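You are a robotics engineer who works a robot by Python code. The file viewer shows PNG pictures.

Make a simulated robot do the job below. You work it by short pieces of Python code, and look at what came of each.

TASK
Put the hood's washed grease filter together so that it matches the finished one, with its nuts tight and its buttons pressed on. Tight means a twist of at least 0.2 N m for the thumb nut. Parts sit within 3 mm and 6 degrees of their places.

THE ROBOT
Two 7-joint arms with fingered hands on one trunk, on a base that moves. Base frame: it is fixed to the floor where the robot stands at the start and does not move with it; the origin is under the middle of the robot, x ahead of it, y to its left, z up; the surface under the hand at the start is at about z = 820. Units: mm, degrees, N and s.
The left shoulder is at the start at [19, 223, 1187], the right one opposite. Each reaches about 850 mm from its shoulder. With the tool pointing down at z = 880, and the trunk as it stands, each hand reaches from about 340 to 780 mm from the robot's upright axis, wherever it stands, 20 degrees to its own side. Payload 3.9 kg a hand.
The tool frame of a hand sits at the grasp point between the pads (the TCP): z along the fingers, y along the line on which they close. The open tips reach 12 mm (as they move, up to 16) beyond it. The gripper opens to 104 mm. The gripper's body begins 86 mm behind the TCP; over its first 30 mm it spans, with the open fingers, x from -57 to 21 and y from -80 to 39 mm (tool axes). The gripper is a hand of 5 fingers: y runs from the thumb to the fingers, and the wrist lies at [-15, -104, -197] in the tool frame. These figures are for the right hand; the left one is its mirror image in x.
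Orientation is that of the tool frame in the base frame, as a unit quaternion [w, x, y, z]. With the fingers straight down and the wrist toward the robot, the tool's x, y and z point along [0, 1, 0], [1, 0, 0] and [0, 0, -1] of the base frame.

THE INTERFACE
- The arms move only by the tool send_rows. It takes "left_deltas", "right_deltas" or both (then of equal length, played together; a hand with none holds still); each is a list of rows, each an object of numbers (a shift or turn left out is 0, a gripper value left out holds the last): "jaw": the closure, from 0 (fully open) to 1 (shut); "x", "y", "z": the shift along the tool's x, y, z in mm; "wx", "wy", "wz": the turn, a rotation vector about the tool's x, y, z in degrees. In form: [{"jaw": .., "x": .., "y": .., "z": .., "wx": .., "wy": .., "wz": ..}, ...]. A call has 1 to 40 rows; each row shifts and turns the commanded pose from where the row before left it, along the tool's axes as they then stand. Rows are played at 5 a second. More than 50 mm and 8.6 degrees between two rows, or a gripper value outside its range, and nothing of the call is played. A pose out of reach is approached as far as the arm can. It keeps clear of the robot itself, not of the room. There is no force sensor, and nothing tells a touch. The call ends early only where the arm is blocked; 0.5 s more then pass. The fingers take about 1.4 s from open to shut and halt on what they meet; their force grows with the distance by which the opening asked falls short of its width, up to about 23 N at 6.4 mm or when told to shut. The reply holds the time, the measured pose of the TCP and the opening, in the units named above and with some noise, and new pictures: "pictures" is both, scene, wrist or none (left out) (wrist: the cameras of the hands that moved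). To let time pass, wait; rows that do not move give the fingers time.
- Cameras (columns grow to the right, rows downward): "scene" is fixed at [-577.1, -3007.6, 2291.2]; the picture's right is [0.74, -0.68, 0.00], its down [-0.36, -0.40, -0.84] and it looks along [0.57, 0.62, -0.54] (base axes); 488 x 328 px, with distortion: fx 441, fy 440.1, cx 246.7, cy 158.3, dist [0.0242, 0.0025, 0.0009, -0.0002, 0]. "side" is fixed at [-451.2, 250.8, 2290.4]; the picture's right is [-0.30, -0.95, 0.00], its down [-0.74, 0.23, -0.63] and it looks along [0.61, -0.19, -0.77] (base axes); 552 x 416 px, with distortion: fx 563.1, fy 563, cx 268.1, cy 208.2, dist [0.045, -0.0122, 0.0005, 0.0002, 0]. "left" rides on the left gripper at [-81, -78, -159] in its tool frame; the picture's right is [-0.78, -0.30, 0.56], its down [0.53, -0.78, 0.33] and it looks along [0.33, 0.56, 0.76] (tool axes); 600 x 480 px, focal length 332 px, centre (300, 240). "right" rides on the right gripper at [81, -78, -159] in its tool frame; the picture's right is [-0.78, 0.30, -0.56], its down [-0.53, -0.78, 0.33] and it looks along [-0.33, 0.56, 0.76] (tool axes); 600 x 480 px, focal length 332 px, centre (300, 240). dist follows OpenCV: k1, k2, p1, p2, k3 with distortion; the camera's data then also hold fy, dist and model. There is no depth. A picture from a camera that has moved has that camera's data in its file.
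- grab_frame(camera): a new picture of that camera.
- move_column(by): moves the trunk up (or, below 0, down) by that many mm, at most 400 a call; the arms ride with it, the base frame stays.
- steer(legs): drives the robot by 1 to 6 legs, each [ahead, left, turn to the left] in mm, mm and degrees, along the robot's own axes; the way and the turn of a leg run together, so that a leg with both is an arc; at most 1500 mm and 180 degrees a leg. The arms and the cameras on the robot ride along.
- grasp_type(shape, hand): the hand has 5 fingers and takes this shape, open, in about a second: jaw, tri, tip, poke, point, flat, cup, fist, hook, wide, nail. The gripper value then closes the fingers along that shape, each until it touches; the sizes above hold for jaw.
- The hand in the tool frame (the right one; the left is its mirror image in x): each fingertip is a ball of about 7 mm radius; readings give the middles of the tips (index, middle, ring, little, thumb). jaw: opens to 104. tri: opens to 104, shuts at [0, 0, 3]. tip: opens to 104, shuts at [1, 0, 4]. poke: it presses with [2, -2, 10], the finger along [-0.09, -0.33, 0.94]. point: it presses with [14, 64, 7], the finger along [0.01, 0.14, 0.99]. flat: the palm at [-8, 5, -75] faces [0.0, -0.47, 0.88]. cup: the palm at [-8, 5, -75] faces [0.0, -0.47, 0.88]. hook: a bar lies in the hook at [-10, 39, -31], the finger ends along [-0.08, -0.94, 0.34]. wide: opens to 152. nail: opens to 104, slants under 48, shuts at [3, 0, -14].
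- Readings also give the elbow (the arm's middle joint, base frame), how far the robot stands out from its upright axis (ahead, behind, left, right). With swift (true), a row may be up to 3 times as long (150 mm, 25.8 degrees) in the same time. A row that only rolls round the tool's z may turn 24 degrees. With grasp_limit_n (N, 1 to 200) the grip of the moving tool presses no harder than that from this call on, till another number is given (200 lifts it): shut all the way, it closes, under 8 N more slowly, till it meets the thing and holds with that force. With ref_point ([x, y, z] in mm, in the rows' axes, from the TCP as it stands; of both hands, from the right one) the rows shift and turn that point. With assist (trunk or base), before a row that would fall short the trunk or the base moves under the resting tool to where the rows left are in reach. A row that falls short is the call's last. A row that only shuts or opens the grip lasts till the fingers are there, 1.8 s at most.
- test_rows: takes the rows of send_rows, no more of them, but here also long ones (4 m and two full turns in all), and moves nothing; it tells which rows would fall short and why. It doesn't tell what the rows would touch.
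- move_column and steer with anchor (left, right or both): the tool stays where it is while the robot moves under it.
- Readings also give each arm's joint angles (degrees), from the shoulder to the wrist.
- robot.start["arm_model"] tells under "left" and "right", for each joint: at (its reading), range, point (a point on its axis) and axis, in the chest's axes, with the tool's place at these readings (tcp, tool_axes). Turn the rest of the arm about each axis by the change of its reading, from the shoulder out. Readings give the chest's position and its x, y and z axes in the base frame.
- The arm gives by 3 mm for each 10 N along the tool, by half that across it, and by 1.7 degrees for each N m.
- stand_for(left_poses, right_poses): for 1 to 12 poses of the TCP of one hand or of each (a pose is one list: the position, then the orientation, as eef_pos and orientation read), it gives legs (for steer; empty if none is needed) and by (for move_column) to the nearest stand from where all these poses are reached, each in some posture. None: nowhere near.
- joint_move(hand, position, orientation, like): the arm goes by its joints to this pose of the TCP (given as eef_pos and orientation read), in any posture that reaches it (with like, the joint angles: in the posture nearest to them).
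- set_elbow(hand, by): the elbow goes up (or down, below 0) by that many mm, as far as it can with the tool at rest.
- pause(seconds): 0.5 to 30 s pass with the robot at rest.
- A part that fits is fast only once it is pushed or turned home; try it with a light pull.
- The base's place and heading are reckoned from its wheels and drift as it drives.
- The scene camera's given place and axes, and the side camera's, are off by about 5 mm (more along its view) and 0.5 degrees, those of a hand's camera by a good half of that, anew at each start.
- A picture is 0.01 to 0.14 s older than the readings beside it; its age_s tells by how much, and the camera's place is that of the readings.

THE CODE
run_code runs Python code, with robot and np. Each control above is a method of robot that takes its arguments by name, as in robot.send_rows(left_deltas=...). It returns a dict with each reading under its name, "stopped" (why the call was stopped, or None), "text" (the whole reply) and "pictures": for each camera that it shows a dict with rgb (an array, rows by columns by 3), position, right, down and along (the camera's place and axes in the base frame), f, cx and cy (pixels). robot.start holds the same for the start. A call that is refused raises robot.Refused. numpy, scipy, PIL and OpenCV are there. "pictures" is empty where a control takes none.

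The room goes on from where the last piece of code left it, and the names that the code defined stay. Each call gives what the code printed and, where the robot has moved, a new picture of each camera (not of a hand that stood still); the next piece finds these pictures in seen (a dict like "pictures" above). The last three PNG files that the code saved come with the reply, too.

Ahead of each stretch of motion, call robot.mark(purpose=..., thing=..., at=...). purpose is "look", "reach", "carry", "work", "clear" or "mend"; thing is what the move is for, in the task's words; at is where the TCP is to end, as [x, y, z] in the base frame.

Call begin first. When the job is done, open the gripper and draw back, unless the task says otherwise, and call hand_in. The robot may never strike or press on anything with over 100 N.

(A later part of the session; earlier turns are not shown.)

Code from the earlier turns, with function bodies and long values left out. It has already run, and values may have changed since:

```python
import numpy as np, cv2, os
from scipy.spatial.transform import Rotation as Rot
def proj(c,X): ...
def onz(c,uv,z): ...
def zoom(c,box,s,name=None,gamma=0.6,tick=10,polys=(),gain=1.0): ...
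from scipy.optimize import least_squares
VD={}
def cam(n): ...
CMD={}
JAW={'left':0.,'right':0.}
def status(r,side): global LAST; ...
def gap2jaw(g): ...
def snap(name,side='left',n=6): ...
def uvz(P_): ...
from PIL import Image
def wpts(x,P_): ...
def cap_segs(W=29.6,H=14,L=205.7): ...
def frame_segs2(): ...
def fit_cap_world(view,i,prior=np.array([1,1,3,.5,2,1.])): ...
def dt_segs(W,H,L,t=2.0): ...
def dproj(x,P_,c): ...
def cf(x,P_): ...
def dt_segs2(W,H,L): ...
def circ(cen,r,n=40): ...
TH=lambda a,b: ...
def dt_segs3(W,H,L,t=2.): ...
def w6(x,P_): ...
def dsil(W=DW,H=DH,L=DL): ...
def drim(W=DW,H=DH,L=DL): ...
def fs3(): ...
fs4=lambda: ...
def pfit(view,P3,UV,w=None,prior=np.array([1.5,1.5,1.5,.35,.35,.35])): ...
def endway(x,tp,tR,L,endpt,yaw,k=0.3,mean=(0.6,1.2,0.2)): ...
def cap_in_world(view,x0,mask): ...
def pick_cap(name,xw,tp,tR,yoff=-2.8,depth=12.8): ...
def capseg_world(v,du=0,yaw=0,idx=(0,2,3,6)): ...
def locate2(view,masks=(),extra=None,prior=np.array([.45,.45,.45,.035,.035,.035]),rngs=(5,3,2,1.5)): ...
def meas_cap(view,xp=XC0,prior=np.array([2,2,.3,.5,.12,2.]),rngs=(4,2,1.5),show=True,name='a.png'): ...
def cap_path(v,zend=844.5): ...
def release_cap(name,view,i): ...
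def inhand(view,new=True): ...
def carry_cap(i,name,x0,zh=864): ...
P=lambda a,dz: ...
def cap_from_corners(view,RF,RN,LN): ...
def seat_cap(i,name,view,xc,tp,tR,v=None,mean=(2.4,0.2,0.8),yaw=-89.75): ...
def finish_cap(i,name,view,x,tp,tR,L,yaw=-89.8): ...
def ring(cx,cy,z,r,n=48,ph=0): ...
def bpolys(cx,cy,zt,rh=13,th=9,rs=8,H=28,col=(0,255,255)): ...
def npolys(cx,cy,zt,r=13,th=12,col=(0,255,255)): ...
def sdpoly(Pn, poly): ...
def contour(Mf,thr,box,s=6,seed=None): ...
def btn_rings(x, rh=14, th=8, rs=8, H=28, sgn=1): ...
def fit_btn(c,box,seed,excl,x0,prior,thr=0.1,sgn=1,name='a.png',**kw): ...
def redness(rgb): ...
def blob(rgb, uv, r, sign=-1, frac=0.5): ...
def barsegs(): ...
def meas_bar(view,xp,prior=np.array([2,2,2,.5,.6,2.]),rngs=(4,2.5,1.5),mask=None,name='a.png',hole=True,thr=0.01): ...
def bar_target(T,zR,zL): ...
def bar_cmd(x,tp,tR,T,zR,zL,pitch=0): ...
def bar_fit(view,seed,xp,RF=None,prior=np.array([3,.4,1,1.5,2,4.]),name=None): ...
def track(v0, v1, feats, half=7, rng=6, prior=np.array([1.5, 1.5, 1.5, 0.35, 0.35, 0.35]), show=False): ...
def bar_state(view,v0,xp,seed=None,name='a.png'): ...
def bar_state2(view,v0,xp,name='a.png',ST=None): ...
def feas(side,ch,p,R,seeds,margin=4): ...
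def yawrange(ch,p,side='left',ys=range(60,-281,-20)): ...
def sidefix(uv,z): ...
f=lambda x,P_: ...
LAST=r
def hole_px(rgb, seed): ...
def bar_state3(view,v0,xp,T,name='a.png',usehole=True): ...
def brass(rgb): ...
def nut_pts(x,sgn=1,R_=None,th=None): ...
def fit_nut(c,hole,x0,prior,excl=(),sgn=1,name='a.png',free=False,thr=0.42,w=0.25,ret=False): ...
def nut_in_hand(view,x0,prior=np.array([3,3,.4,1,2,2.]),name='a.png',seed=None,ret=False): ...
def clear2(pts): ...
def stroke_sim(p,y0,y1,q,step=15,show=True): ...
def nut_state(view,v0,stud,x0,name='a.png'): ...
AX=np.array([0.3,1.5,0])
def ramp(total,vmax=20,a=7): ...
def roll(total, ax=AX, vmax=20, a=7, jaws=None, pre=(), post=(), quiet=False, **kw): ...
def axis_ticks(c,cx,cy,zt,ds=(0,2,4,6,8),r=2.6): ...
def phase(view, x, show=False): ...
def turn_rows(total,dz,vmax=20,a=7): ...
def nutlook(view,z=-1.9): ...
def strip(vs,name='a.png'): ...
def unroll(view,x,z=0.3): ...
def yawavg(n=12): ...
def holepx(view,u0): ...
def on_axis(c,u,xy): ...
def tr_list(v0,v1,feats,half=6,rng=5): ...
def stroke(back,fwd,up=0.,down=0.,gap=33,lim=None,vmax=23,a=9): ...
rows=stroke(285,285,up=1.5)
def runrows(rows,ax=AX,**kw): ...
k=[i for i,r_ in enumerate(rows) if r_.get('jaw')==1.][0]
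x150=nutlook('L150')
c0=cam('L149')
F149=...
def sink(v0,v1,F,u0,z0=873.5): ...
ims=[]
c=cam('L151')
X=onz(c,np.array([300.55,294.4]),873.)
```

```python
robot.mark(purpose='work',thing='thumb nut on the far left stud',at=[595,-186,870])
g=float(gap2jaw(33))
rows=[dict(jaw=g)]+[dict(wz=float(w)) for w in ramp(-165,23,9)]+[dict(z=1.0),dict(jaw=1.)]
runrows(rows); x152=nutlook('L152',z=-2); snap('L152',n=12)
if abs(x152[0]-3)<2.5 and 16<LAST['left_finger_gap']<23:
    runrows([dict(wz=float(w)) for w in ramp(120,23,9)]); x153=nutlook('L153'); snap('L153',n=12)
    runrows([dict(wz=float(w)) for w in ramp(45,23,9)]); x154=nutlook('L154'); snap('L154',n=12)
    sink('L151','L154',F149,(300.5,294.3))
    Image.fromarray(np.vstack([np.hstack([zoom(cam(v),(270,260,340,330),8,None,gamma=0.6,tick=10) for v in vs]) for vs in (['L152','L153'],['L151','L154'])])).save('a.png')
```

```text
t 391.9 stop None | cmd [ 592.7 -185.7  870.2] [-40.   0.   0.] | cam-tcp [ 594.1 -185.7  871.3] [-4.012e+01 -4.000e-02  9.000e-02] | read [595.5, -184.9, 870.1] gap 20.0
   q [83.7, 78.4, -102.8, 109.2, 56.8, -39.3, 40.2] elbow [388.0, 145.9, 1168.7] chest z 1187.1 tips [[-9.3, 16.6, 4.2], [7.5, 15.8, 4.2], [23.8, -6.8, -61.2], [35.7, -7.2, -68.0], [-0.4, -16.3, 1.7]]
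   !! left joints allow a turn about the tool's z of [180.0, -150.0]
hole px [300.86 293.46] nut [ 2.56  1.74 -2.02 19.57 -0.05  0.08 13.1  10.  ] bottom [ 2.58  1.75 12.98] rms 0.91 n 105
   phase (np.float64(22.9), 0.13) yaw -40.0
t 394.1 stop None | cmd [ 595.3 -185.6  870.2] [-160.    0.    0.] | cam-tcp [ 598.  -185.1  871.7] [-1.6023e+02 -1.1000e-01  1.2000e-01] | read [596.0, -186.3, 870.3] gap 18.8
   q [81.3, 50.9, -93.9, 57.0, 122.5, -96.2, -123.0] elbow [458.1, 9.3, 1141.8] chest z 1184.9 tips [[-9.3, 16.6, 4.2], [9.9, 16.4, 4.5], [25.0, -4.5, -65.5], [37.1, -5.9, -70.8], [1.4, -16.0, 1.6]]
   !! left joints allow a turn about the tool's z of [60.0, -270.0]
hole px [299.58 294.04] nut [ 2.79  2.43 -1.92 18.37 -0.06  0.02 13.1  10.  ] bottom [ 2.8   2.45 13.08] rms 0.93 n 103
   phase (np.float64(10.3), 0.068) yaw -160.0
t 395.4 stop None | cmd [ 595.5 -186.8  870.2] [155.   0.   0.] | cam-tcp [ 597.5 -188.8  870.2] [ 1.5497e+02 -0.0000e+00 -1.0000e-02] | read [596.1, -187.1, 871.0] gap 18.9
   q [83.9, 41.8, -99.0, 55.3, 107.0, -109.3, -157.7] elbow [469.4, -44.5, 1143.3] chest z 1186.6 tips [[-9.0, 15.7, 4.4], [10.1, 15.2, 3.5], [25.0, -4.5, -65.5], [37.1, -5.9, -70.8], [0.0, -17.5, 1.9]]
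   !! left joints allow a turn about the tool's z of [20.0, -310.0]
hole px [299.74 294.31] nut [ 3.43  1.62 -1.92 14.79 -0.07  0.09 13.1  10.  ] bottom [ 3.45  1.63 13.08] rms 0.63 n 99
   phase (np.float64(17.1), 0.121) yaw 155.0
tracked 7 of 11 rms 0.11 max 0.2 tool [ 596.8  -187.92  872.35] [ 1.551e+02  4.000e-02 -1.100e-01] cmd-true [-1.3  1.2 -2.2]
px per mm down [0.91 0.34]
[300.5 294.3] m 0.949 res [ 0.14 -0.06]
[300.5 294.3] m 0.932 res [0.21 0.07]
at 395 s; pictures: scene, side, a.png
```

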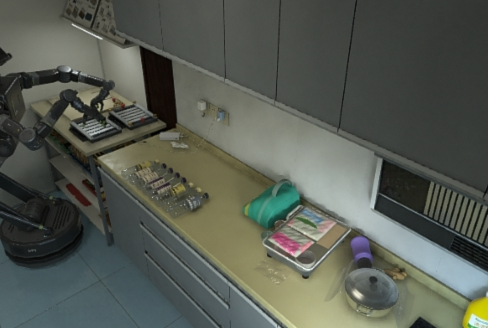

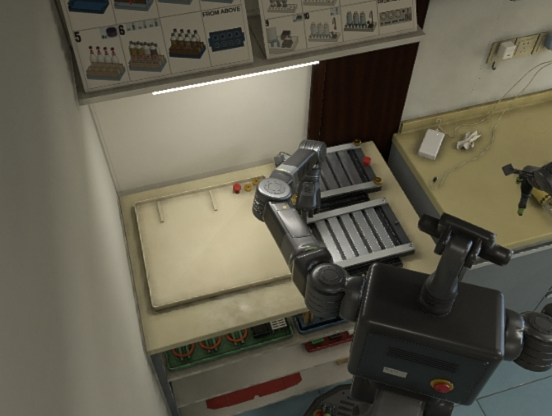

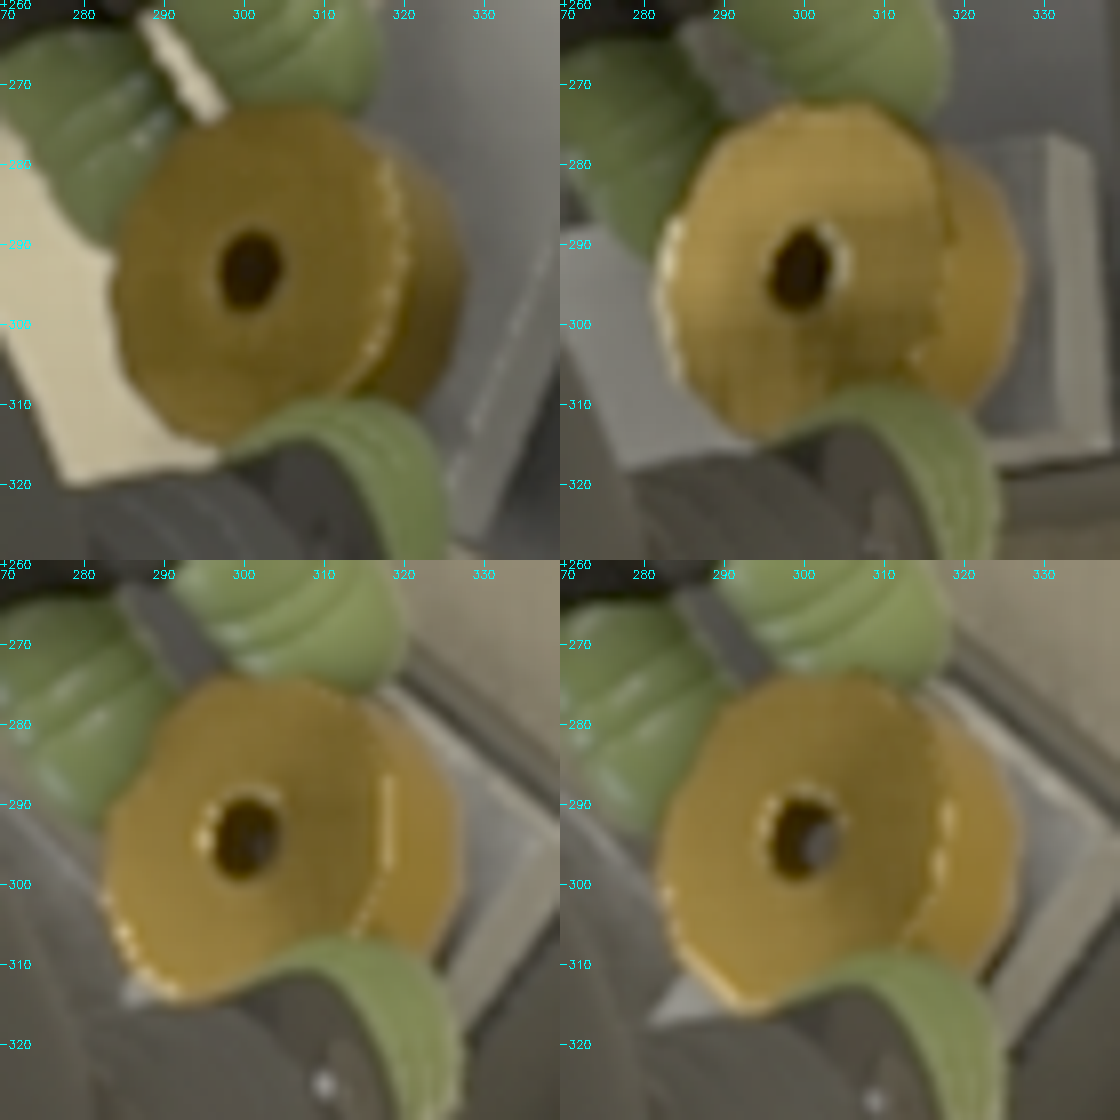

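```python
sink('L149','L154',F149,(299.8,294))
tr_list('L149','L154',[onz(cam('L149'),np.array(u,float),z) for u,z in [((284,305),873.5),((317,296),873.5),((325,296),864)]],half=6)
ims=[]
for v,u in (('L149',(299.8,294)),('L151',(300.55,294.4)),('L154',(299.9,294.3))):
    c=cam(v); X=onz(c,np.array(u),873.)
    ims.append(zoom(c,(286,280,314,308),18,None,gamma=0.4,tick=10,polys=[(ring(*X,3.9),(0,255,255))]+[(ring(X[0],X[1],X[2]-d,2.2),col) for d,col in ((2,(0,255,0)),(4,(255,0,0)))]))
Image.fromarray(np.hstack(ims)).save('a.png')
```

```text
tracked 10 of 11 rms 0.13 max 0.3 tool [ 596.8  -187.94  872.3 ] [ 1.5508e+02 -0.0000e+00 -7.0000e-02] cmd-true [-1.3  1.2 -2.1]
px per mm down [0.91 0.34]
[299.8 294. ] m 0.945 res [0.87 0.17]
[299.8 294. ] m 0.958 res [0.95 0.18]
[284. 305.] m 0.94 res [ 0.78 -0.02]
[317. 296.] m 0.986 res [0.89 0.41]
[325. 296.] m 0.958 res [ 0.86 -0.31]
at 395 s; pictures: a.png
```

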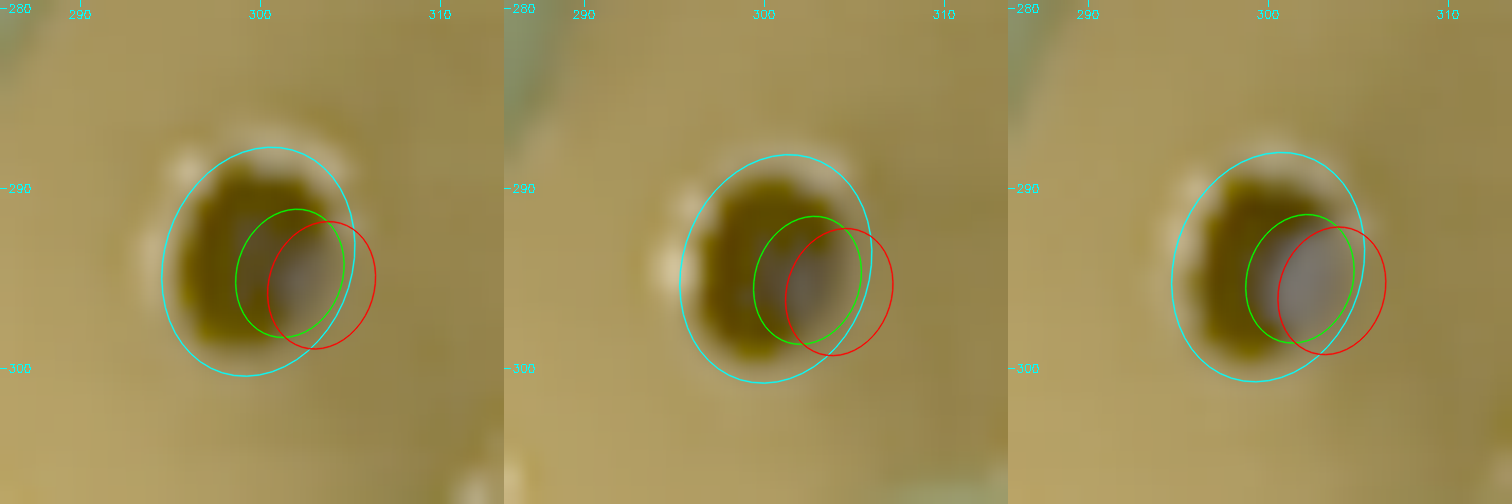

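```python
runrows([dict(wz=7.5),dict(wz=7.5)]); x155=nutlook('L155'); snap('L155',n=12)
tp,tR=track('L154','L155',F149,half=6,rng=6)
def topview(v,z=873.,half=17,s=16,cen=None,u0=None):
    c=cam(v)
    if cen is None: cen=onz(c,holepx(v,(300,294) if u0 is None else u0),z)
    t=np.arange(-half*s,half*s)/s; X,Y=np.meshgrid(t,t)
    P_=np.stack([cen[0]-Y,cen[1]-X,np.full_like(X,z)],-1); uv=proj(c,P_.reshape(-1,3)).reshape(len(t),len(t),2).astype(np.float32)
    im=cv2.remap(c['rgb'],uv[...,0],uv[...,1],cv2.INTER_CUBIC); im=(255*(im/255.)**0.6).astype(np.uint8).copy()
    for a in range(0,360,30):
        d=np.array([-np.sin(np.radians(a)),-np.cos(np.radians(a))]); cv2.line(im,tuple((half*s+d*8*s).astype(int)),tuple((half*s+d*11*s).astype(int)),(0,255,255),1)
    cv2.putText(im,v,(4,16),0,0.6,(255,255,255),1); return im
Image.fromarray(np.hstack([topview(v) for v in ['L151','L154','L155']])).save('a.png')
```

```text
t 396.2 stop None | cmd [ 595.3 -187.1  870.2] [140.   0.   0.] | cam-tcp [ 597.5 -188.1  871.5] [ 1.3957e+02 -2.8000e-01  4.0000e-02] | read [595.8, -187.4, 871.1] gap 18.3
   q [84.7, 40.9, -100.5, 59.3, 100.5, -110.8, -168.4] elbow [468.8, -49.4, 1150.3] chest z 1186.6 tips [[-9.0, 15.7, 4.4], [8.2, 15.6, 3.7], [25.0, -4.5, -65.5], [37.1, -5.9, -70.8], [0.3, -16.3, 2.5]]
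   !! left joints allow a turn about the tool's z of [0.0, -330.0]
hole px [299.95 294.17] nut [ 3.3   1.09 -1.97 17.4  -0.06  0.15 13.11 10.  ] bottom [ 3.34  1.1  13.03] rms 1.04 n 113
   phase (np.float64(20.8), 0.114) yaw 140.0
tracked 7 of 11 rms 0.72 max 1.6 tool [ 597.57 -188.17  873.7 ] [1.3975e+02 3.7000e-01 1.1000e-01] cmd-true [-2.2  1.  -3.5]
at 396 s; pictures: scene, left, side, a.png
```

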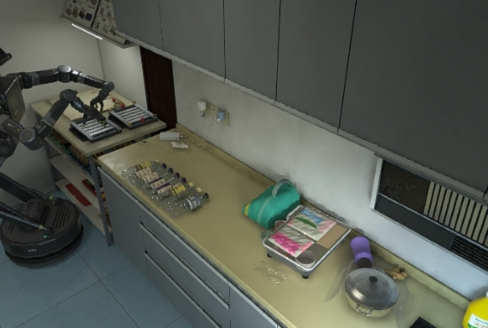

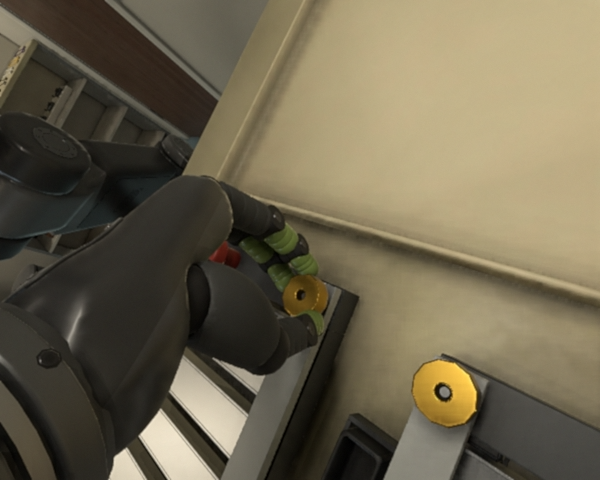

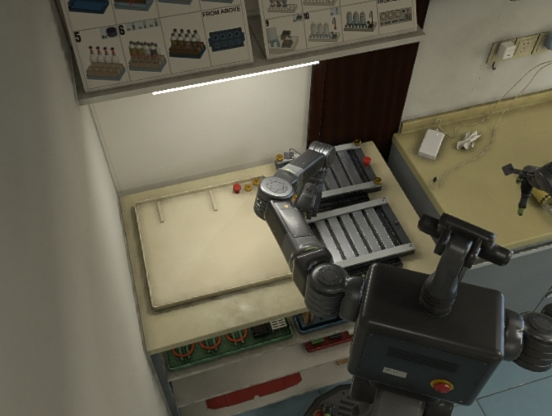

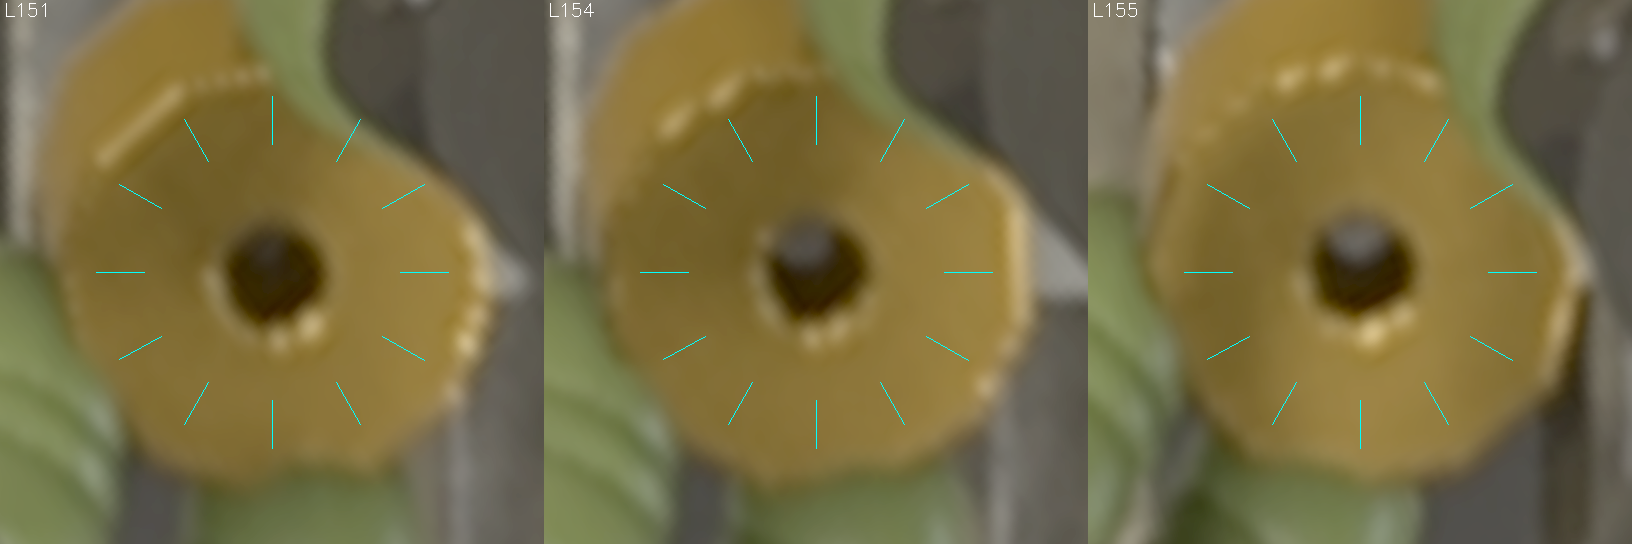

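```python
robot.mark(purpose='work',thing='thumb nut on the far left stud',at=[595,-186,870])
g=float(gap2jaw(33))
rows=[dict(jaw=g)]+[dict(wz=float(w)) for w in ramp(-255,23,9)]+[dict(jaw=1.)]+[dict(wz=float(w)) for w in ramp(225,23,9)]
runrows(rows); snap('L156',n=12)
runrows([dict(wz=7.5),dict(wz=7.5)]); snap('L157',n=12)
sink('L154','L157',F149,(299.9,294.3))
Image.fromarray(np.hstack([topview(v) for v in ['L155','L156','L157']])).save('a.png')
```

```text
t 404.9 stop None | cmd [ 595.5 -186.4  870.2] [170.   0.   0.] | cam-tcp [ 598.6 -186.9  871. ] [ 1.7015e+02  1.4000e-01 -4.0000e-02] | read [596.6, -186.0, 870.6] gap 17.5
   q [82.2, 43.5, -96.5, 53.0, 112.2, -106.7, -146.8] elbow [468.0, -34.2, 1148.2] chest z 1191.3 tips [[-7.7, 16.8, 3.9], [10.8, 15.6, 2.9], [24.4, -4.4, -65.8], [37.1, -5.9, -70.8], [-0.5, -16.1, 3.3]]
   !! left joints allow a turn about the tool's z of [30.0, -300.0]
t 405.6 stop None | cmd [ 595.5 -186.8  870.2] [155.   0.   0.] | cam-tcp [ 597.9 -186.5  872. ] [ 1.5485e+02 -1.3000e-01  2.0000e-02] | read [596.8, -186.4, 870.6] gap 17.5
   q [82.9, 41.5, -97.7, 54.7, 106.0, -109.7, -158.0] elbow [468.7, -44.0, 1144.5] chest z 1191.2 tips [[-7.7, 16.8, 3.9], [10.8, 15.6, 2.9], [24.4, -4.4, -65.8], [37.1, -5.9, -70.8], [-0.5, -16.1, 3.3]]
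   !! left joints allow a turn about the tool's z of [20.0, -310.0]
tracked 10 of 11 rms 0.76 max 2.7 tool [ 597.39 -187.42  872.37] [ 1.5494e+02 -4.0000e-02 -5.0000e-02] cmd-true [-1.9  0.7 -2.2]
px per mm down [0.91 0.34]
[299.9 294.3] m 0.964 res [0.46 0.35]
[299.9 294.3] m 0.916 res [0.58 0.05]
at 406 s; pictures: scene, left, side, a.png
```

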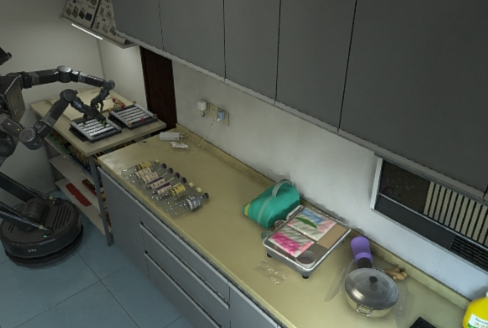

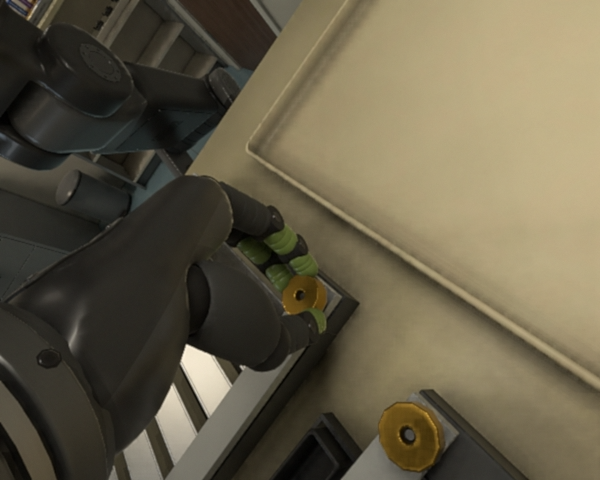

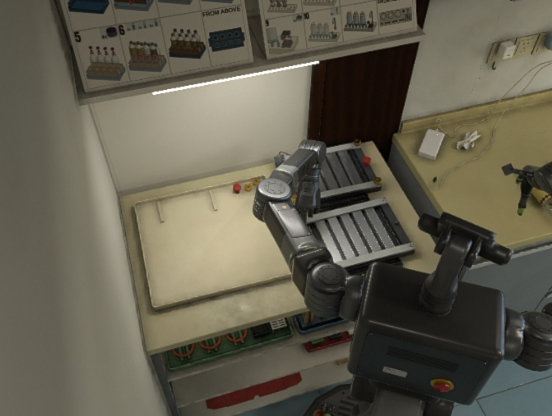

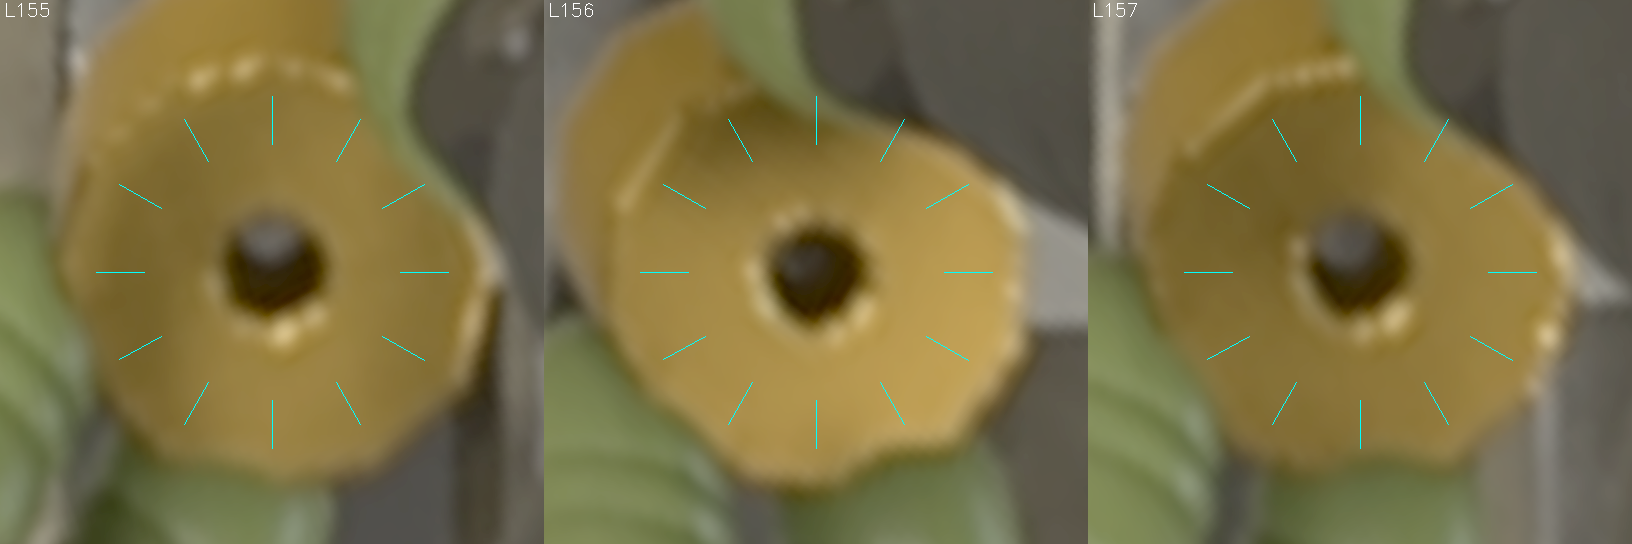

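```python
robot.mark(purpose='work',thing='thumb nut on the far left stud',at=[595,-186,870])
g=float(gap2jaw(33))
rb=[dict(wz=float(w)) for w in ramp(-285,23,9)]; rb[-1]['z']=0.3
rows=[dict(jaw=g)]+rb+[dict(jaw=1.)]+[dict(wz=float(w)) for w in ramp(270,23,9)]
runrows(rows); snap('L158',n=12)
runrows([dict(wz=7.5),dict(wz=7.5)]); snap('L159',n=12)
sink('L154','L159',F149,(299.9,294.3))
Image.fromarray(np.hstack([topview(v) for v in ['L157','L158','L159']])).save('a.png')
```

```text
t 415.0 stop None | cmd [ 595.5 -186.4  869.9] [170.   0.   0.] | cam-tcp [ 597.5 -186.6  870.1] [ 1.6991e+02  1.4000e-01 -3.1000e-01] | read [596.9, -186.0, 870.2] gap 18.0
   q [85.6, 43.5, -102.8, 53.6, 116.2, -104.9, -147.2] elbow [468.4, -33.2, 1153.8] chest z 1185.7 tips [[-7.7, 16.8, 3.9], [10.8, 15.6, 2.9], [26.0, -4.3, -64.6], [37.2, -4.4, -71.0], [1.1, -16.3, 1.7]]
   !! left joints allow a turn about the tool's z of [30.0, -130.0]
t 415.8 stop None | cmd [ 595.5 -186.8  869.9] [155.   0.   0.] | cam-tcp [ 597.8 -187.1  869.7] [1.5492e+02 1.1000e-01 1.0000e-02] | read [596.5, -186.4, 870.1] gap 17.9
   q [86.0, 41.1, -104.9, 55.0, 110.5, -106.8, -158.7] elbow [467.2, -48.6, 1157.1] chest z 1190.0 tips [[-7.7, 16.8, 3.9], [10.8, 15.6, 2.9], [26.0, -4.3, -64.6], [37.2, -4.4, -71.0], [1.1, -16.3, 1.7]]
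   !! left joints allow a turn about the tool's z of [20.0, -140.0]
tracked 10 of 11 rms 0.35 max 1.1 tool [ 597.31 -187.35  871.35] [ 1.5483e+02  1.2000e-01 -9.0000e-02] cmd-true [-1.8  0.6 -1.4]
px per mm down [0.91 0.34]
[299.9 294.3] m 0.921 res [1.16 0.81]
[299.9 294.3] m 0.9 res [1.33 0.62]
at 416 s; pictures: scene, side, a.png
```

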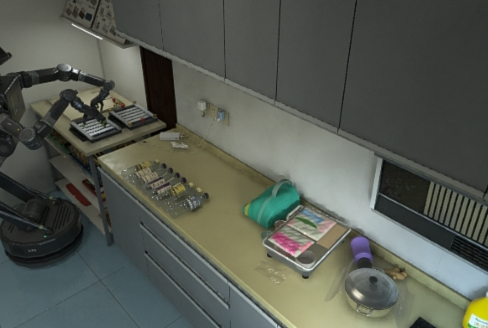

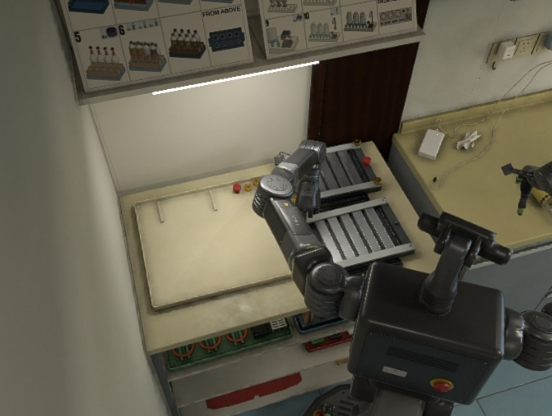

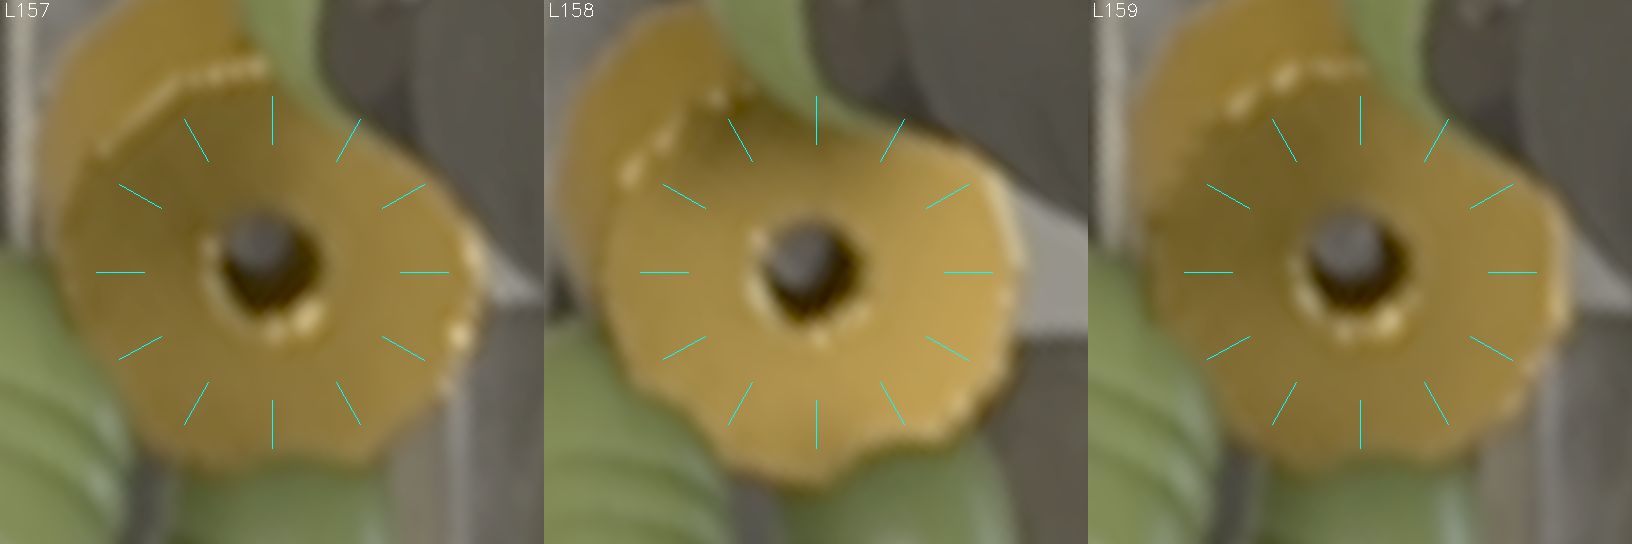

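```python
tr_list('L149','L159',F149)
ims=[]
for v,u in (('L154',(299.9,294.3)),('L159',None)):
    c=cam(v); 
    if u is None:
        X0=onz(cam('L154'),np.array((299.9,294.3)),873.5); u=proj(c,X0[None])[0]+[1.25,0.7]; print(u)
    X=onz(c,np.array(u),873.)
    ims.append(zoom(c,(286,280,314,308),18,None,gamma=0.4,tick=10,polys=[(ring(*X,3.9),(0,255,255))]+[(ring(X[0],X[1],X[2]-d,2.2),col) for d,col in ((2,(0,255,0)),(4,(255,0,0)))]))
ims.append(zoom(cam('L159'),(394,420,422,448),18,None,gamma=0.4,tick=10))
Image.fromarray(np.hstack(ims)).save('a.png')
Image.fromarray(np.hstack([zoom(cam('L159'),(260,250,370,350),7,None,gamma=0.6,tick=10),zoom(cam('L159'),(365,380,475,480),7,None,gamma=0.6,tick=10)])).save('b.png')
```

```text
[358. 303.] m 0.994 res [0.05 0.21]
[343. 296.] m 0.995 res [-0.05 -0.06]
[250. 147.] m 0.971 res [-0.27  0.19]
[328. 416.] m 0.989 res [0.02 0.13]
[316. 430.] m 0.987 res [-0.15  0.16]
[411. 434.] m 0.991 res [-0.02  0.1 ]
[460. 432.] m 0.979 res [-0.14  0.08]
[349. 463.] m 0.997 res [-0.04 -0.31]
[311. 350.] m 0.94 res [-2.27  2.96]
[415. 394.] m 0.828 res [-0.32 -0.19]
[338. 296.] m 0.983 res [ 0.12 -0.11]
[299.16722066 295.01007768]
at 416 s; pictures: a.png, b.png
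```

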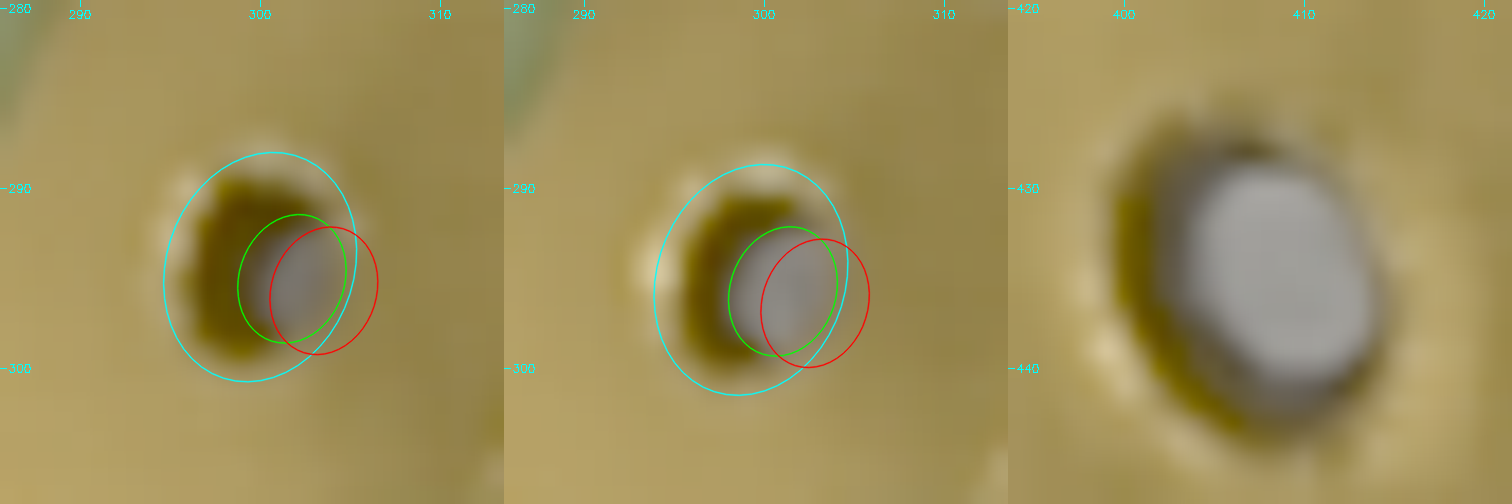

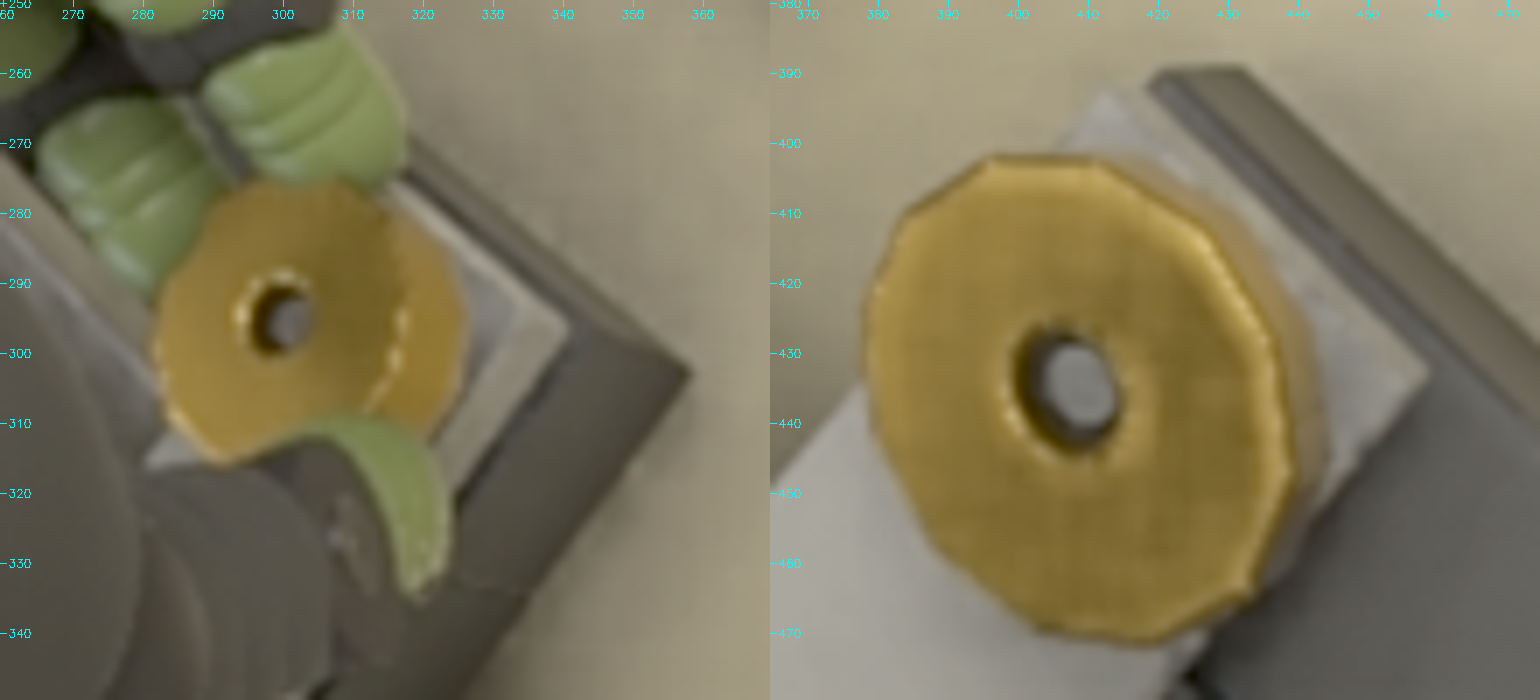

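```python
robot.mark(purpose='work',thing='thumb nut on the far left stud',at=[595,-186,870])
rb=[dict(wz=float(w)) for w in ramp(-225,23,9)]
rows=[dict(jaw=g)]+rb+[dict(jaw=1.)]+[dict(wz=float(w)) for w in ramp(210,23,9)]
runrows(rows); snap('L160',n=12)
runrows([dict(wz=7.5),dict(wz=7.5)]); snap('L161',n=12)
F149=[f for i,f in enumerate(F149) if i not in (8,9)]
sink('L159','L161',F149,(299.2,295),871.5)
Image.fromarray(np.hstack([topview(v,z=871.5) for v in ['L159','L160','L161']])).save('a.png')
```

```text
t 423.8 stop None | cmd [ 595.5 -186.4  869.9] [170.   0.   0.] | cam-tcp [ 598.2 -186.1  870.2] [1.6968e+02 6.0000e-02 9.0000e-02] | read [596.5, -186.8, 870.1] gap 17.5
   q [82.0, 43.6, -95.6, 53.1, 111.7, -107.1, -147.0] elbow [466.4, -32.9, 1142.6] chest z 1187.0 tips [[-10.2, 16.5, 4.5], [8.4, 15.7, 4.0], [25.6, -3.9, -65.8], [36.6, -5.4, -70.7], [1.1, -16.3, 1.7]]
   !! left joints allow a turn about the tool's z of [30.0, -300.0]
t 424.6 stop None | cmd [ 595.5 -186.8  869.9] [155.   0.   0.] | cam-tcp [ 597.7 -188.1  870.1] [ 1.5492e+02 -1.4000e-01 -1.1000e-01] | read [595.7, -187.2, 871.7] gap 17.5
   q [84.4, 41.6, -100.1, 55.1, 107.6, -109.1, -157.9] elbow [471.0, -46.9, 1145.8] chest z 1185.2 tips [[-8.8, 16.2, 4.9], [9.4, 15.7, 3.5], [25.6, -3.9, -65.8], [36.6, -5.4, -70.7], [0.2, -15.9, 2.9]]
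   !! left joints allow a turn about the tool's z of [20.0, -310.0]
tracked 9 of 9 rms 0.15 max 0.4 tool [ 596.94 -188.22  871.87] [ 1.5502e+02 -7.0000e-02 -3.9000e-01] cmd-true [-1.4  1.5 -2. ]
px per mm down [0.89 0.34]
[299.2 295. ] m 0.887 res [-0.05 -0.13]
[299.2 295. ] m 0.905 res [-0.05 -0.1 ]
at 425 s; pictures: scene, side, a.png
```

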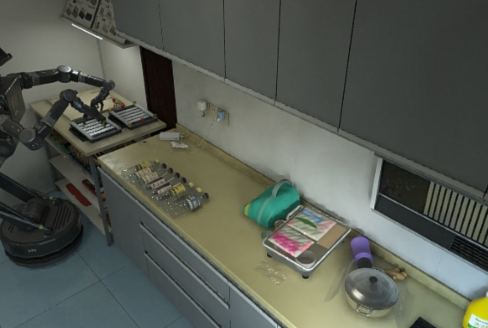

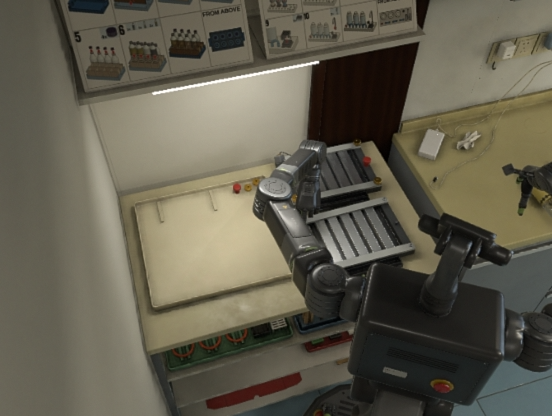

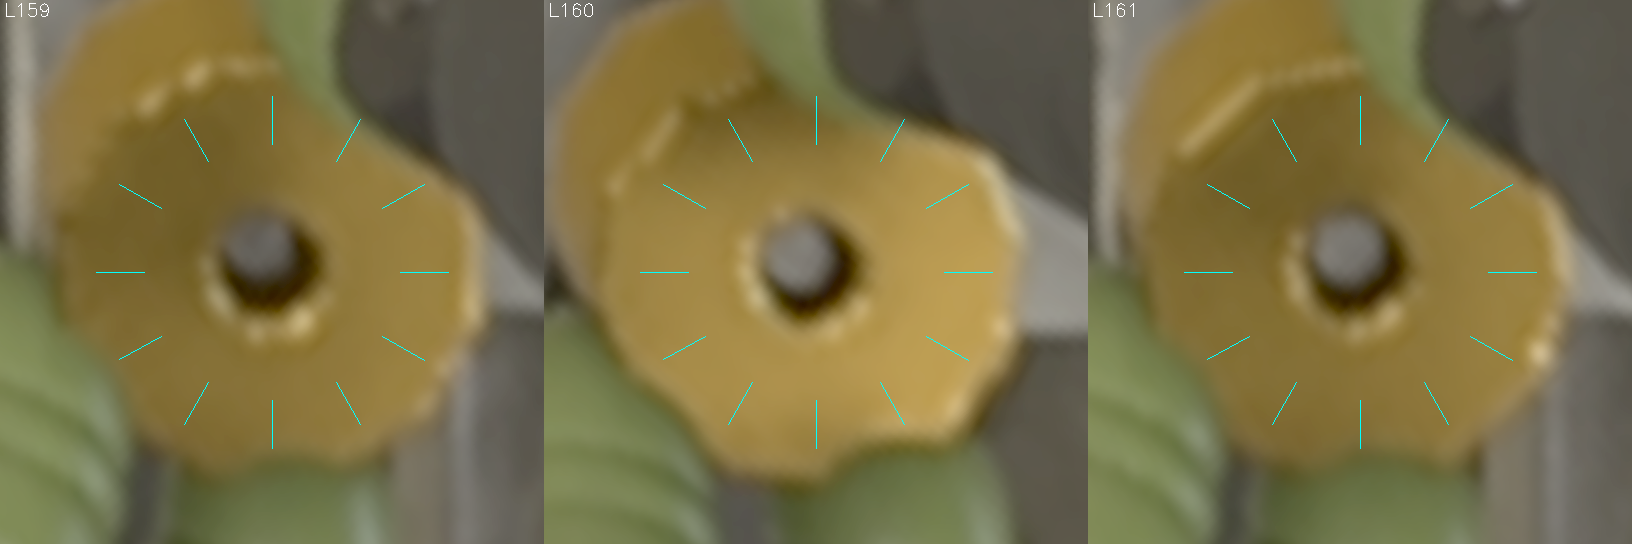

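```python
for v in ['L151','L154','L157','L159','L161']: track('L149',v,F149,half=6,rng=6)
for v0,v1 in (('L151','L157'),('L157','L161'),('L151','L161'),('L149','L154'),('L154','L159')):
    print(v0,v1); c=cam(v0); h=holepx(v0,(300,294))
    tr_list(v0,v1,[onz(c,h+d,872.) for d in [(17.5,3),(17,-4),(-15,11),(25,1)]],half=5)
def topw(v,cen,z,half=19,s=14):
    return topview(v,z=z,half=half,s=s,cen=cen)
cen=onz(cam('L149'),np.array([299.8,294.]),873.5)
Image.fromarray(np.vstack([np.hstack([topw(v,cen,873.5) for v in vs]) for vs in (['L149','L154','L159'],['L151','L157','L161'])])).save('a.png')
```

```text
tracked 9 of 9 rms 0.09 max 0.2 tool [ 597.03 -188.02  873.34] [1.5474e+02 1.2000e-01 1.0000e-01] cmd-true [-1.5  1.3 -3.4]
tracked 9 of 9 rms 0.13 max 0.3 tool [ 596.82 -187.9   872.32] [ 1.5509e+02 -0.0000e+00 -4.0000e-02] cmd-true [-1.3  1.1 -2.4]
tracked 9 of 9 rms 0.13 max 0.4 tool [ 597.39 -187.41  872.3 ] [ 1.5495e+02 -2.0000e-02 -9.0000e-02] cmd-true [-1.9  0.6 -2.4]
tracked 9 of 9 rms 0.13 max 0.3 tool [ 597.31 -187.29  871.32] [ 1.5481e+02  1.3000e-01 -1.1000e-01] cmd-true [-1.8  0.5 -1.4]
tracked 9 of 9 rms 0.18 max 0.4 tool [ 596.95 -188.14  871.82] [ 1.55e+02 -2.00e-02 -3.60e-01] cmd-true [-1.5  1.4 -1.9]
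L151 L157
[318.  297.5] m 0.956 res [ 1.03 -0.55]
[317.5 290.5] m 0.963 res [1.   3.41]
[285.5 305.5] m 0.907 res [0.89 0.29]
[325.5 295.5] m 0.955 res [0.96 0.32]
L157 L161
[316.3 297.7] m 0.953 res [1.04 0.73]
[315.8 290.7] m 0.966 res [ 0.91 -0.54]
[283.8 305.7] m 0.833 res [ 0.52 -0.59]
[323.8 295.7] m 0.897 res [1.04 0.25]
L151 L161
[318.  297.5] m 0.984 res [ 2.16 -0.31]
[317.5 290.5] m 0.986 res [2.06 1.19]
[285.5 305.5] m 0.813 res [ 1.33 -1.12]
[325.5 295.5] m 0.914 res [1.81 0.83]
L149 L154
[317.3 296.9] m 0.993 res [0.93 0.5 ]
[316.8 289.9] m 0.986 res [ 0.84 -0.46]
[284.8 304.9] m 0.932 res [1.73 1.49]
[324.8 294.9] m 0.981 res [ 0.93 -0.32]
L154 L159
[317.2 297.3] m 0.926 res [ 2.15 -2.67]
[316.7 290.3] m 0.98 res [1.09 3.67]
[284.7 305.3] m 0.905 res [1.7  1.58]
[324.7 295.3] m 0.884 res [1.72 0.85]
at 425 s; pictures: a.png
```

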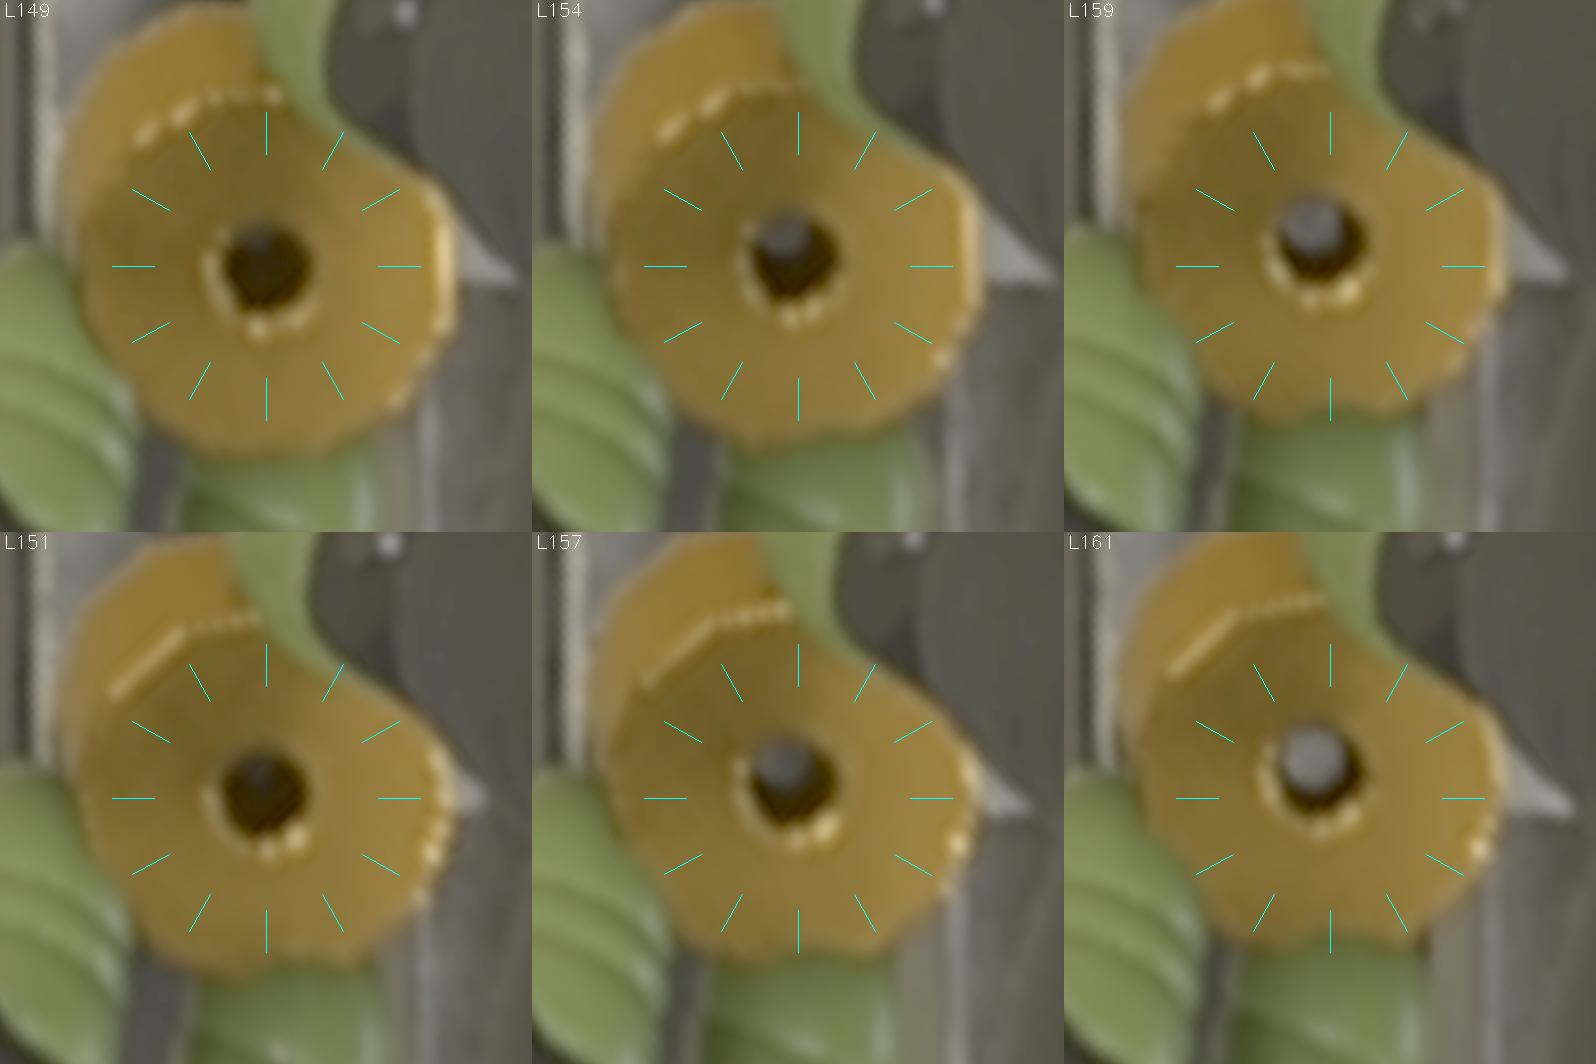

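```python
def bore(v,X0,z,lab=''):
    c=cam(v); s=30; half=6.5
    t=np.arange(-half*s,half*s)/s; X,Y=np.meshgrid(t,t)
    d=np.array(c['position'])-X0; ang=np.degrees(np.arctan2(np.hypot(*d[:2]),d[2])); e=d[:2]/np.hypot(*d[:2]); f=np.array([-e[1],e[0]])
    P_=np.stack([X0[0]+X*e[0]-Y*f[0],X0[1]+X*e[1]-Y*f[1],np.full_like(X,z)],-1); uv=proj(c,P_.reshape(-1,3)).reshape(len(t),len(t),2).astype(np.float32)
    im=cv2.remap(c['rgb'],uv[...,0],uv[...,1],cv2.INTER_CUBIC); im=(255*(im/255.)**0.55).astype(np.uint8).copy()
    for k in range(-6,7): cv2.line(im,(int((half+k)*s),0),(int((half+k)*s),8+8*(k==0)),(0,255,255),1)
    cv2.putText(im,f'{v} {lab} {ang:.0f}deg',(4,380),0,0.6,(255,255,255),1); return im
ims=[]
for v in ['L148','L153','L160','L161']:
    c=cam(v); X=np.array([686.,-201,872]); u=proj(c,X[None])[0]
    B=brass(c['rgb'])>0.35; from scipy import ndimage as ndi
    lab,n=ndi.label(ndi.binary_fill_holes(B)&~B); cs=np.array(ndi.center_of_mass(lab>0,lab,range(1,n+1)))[:,::-1]; h=cs[np.argmin(np.linalg.norm(cs-u,axis=1))]; print(v,u.round(),h.round(1))
    ims.append(bore(v,onz(c,h,872),872,'fin'))
im2=[]
for v in ['L154','L159','L160','L161']:
    c=cam(v); im2.append(bore(v,onz(c,np.array([299.5,294.7]),871.5),871.5,'mine'))
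Image.fromarray(np.vstack([np.hstack(ims),np.hstack(im2)])).save('a.png')
```

```text
L148 [229. 420.] [231.  424.5]
L153 [284. 466.] [289.2 468. ]
L160 [367. 465.] [369.9 460.8]
L161 [414. 438.] [410.1 434.3]
at 425 s; pictures: a.png
```

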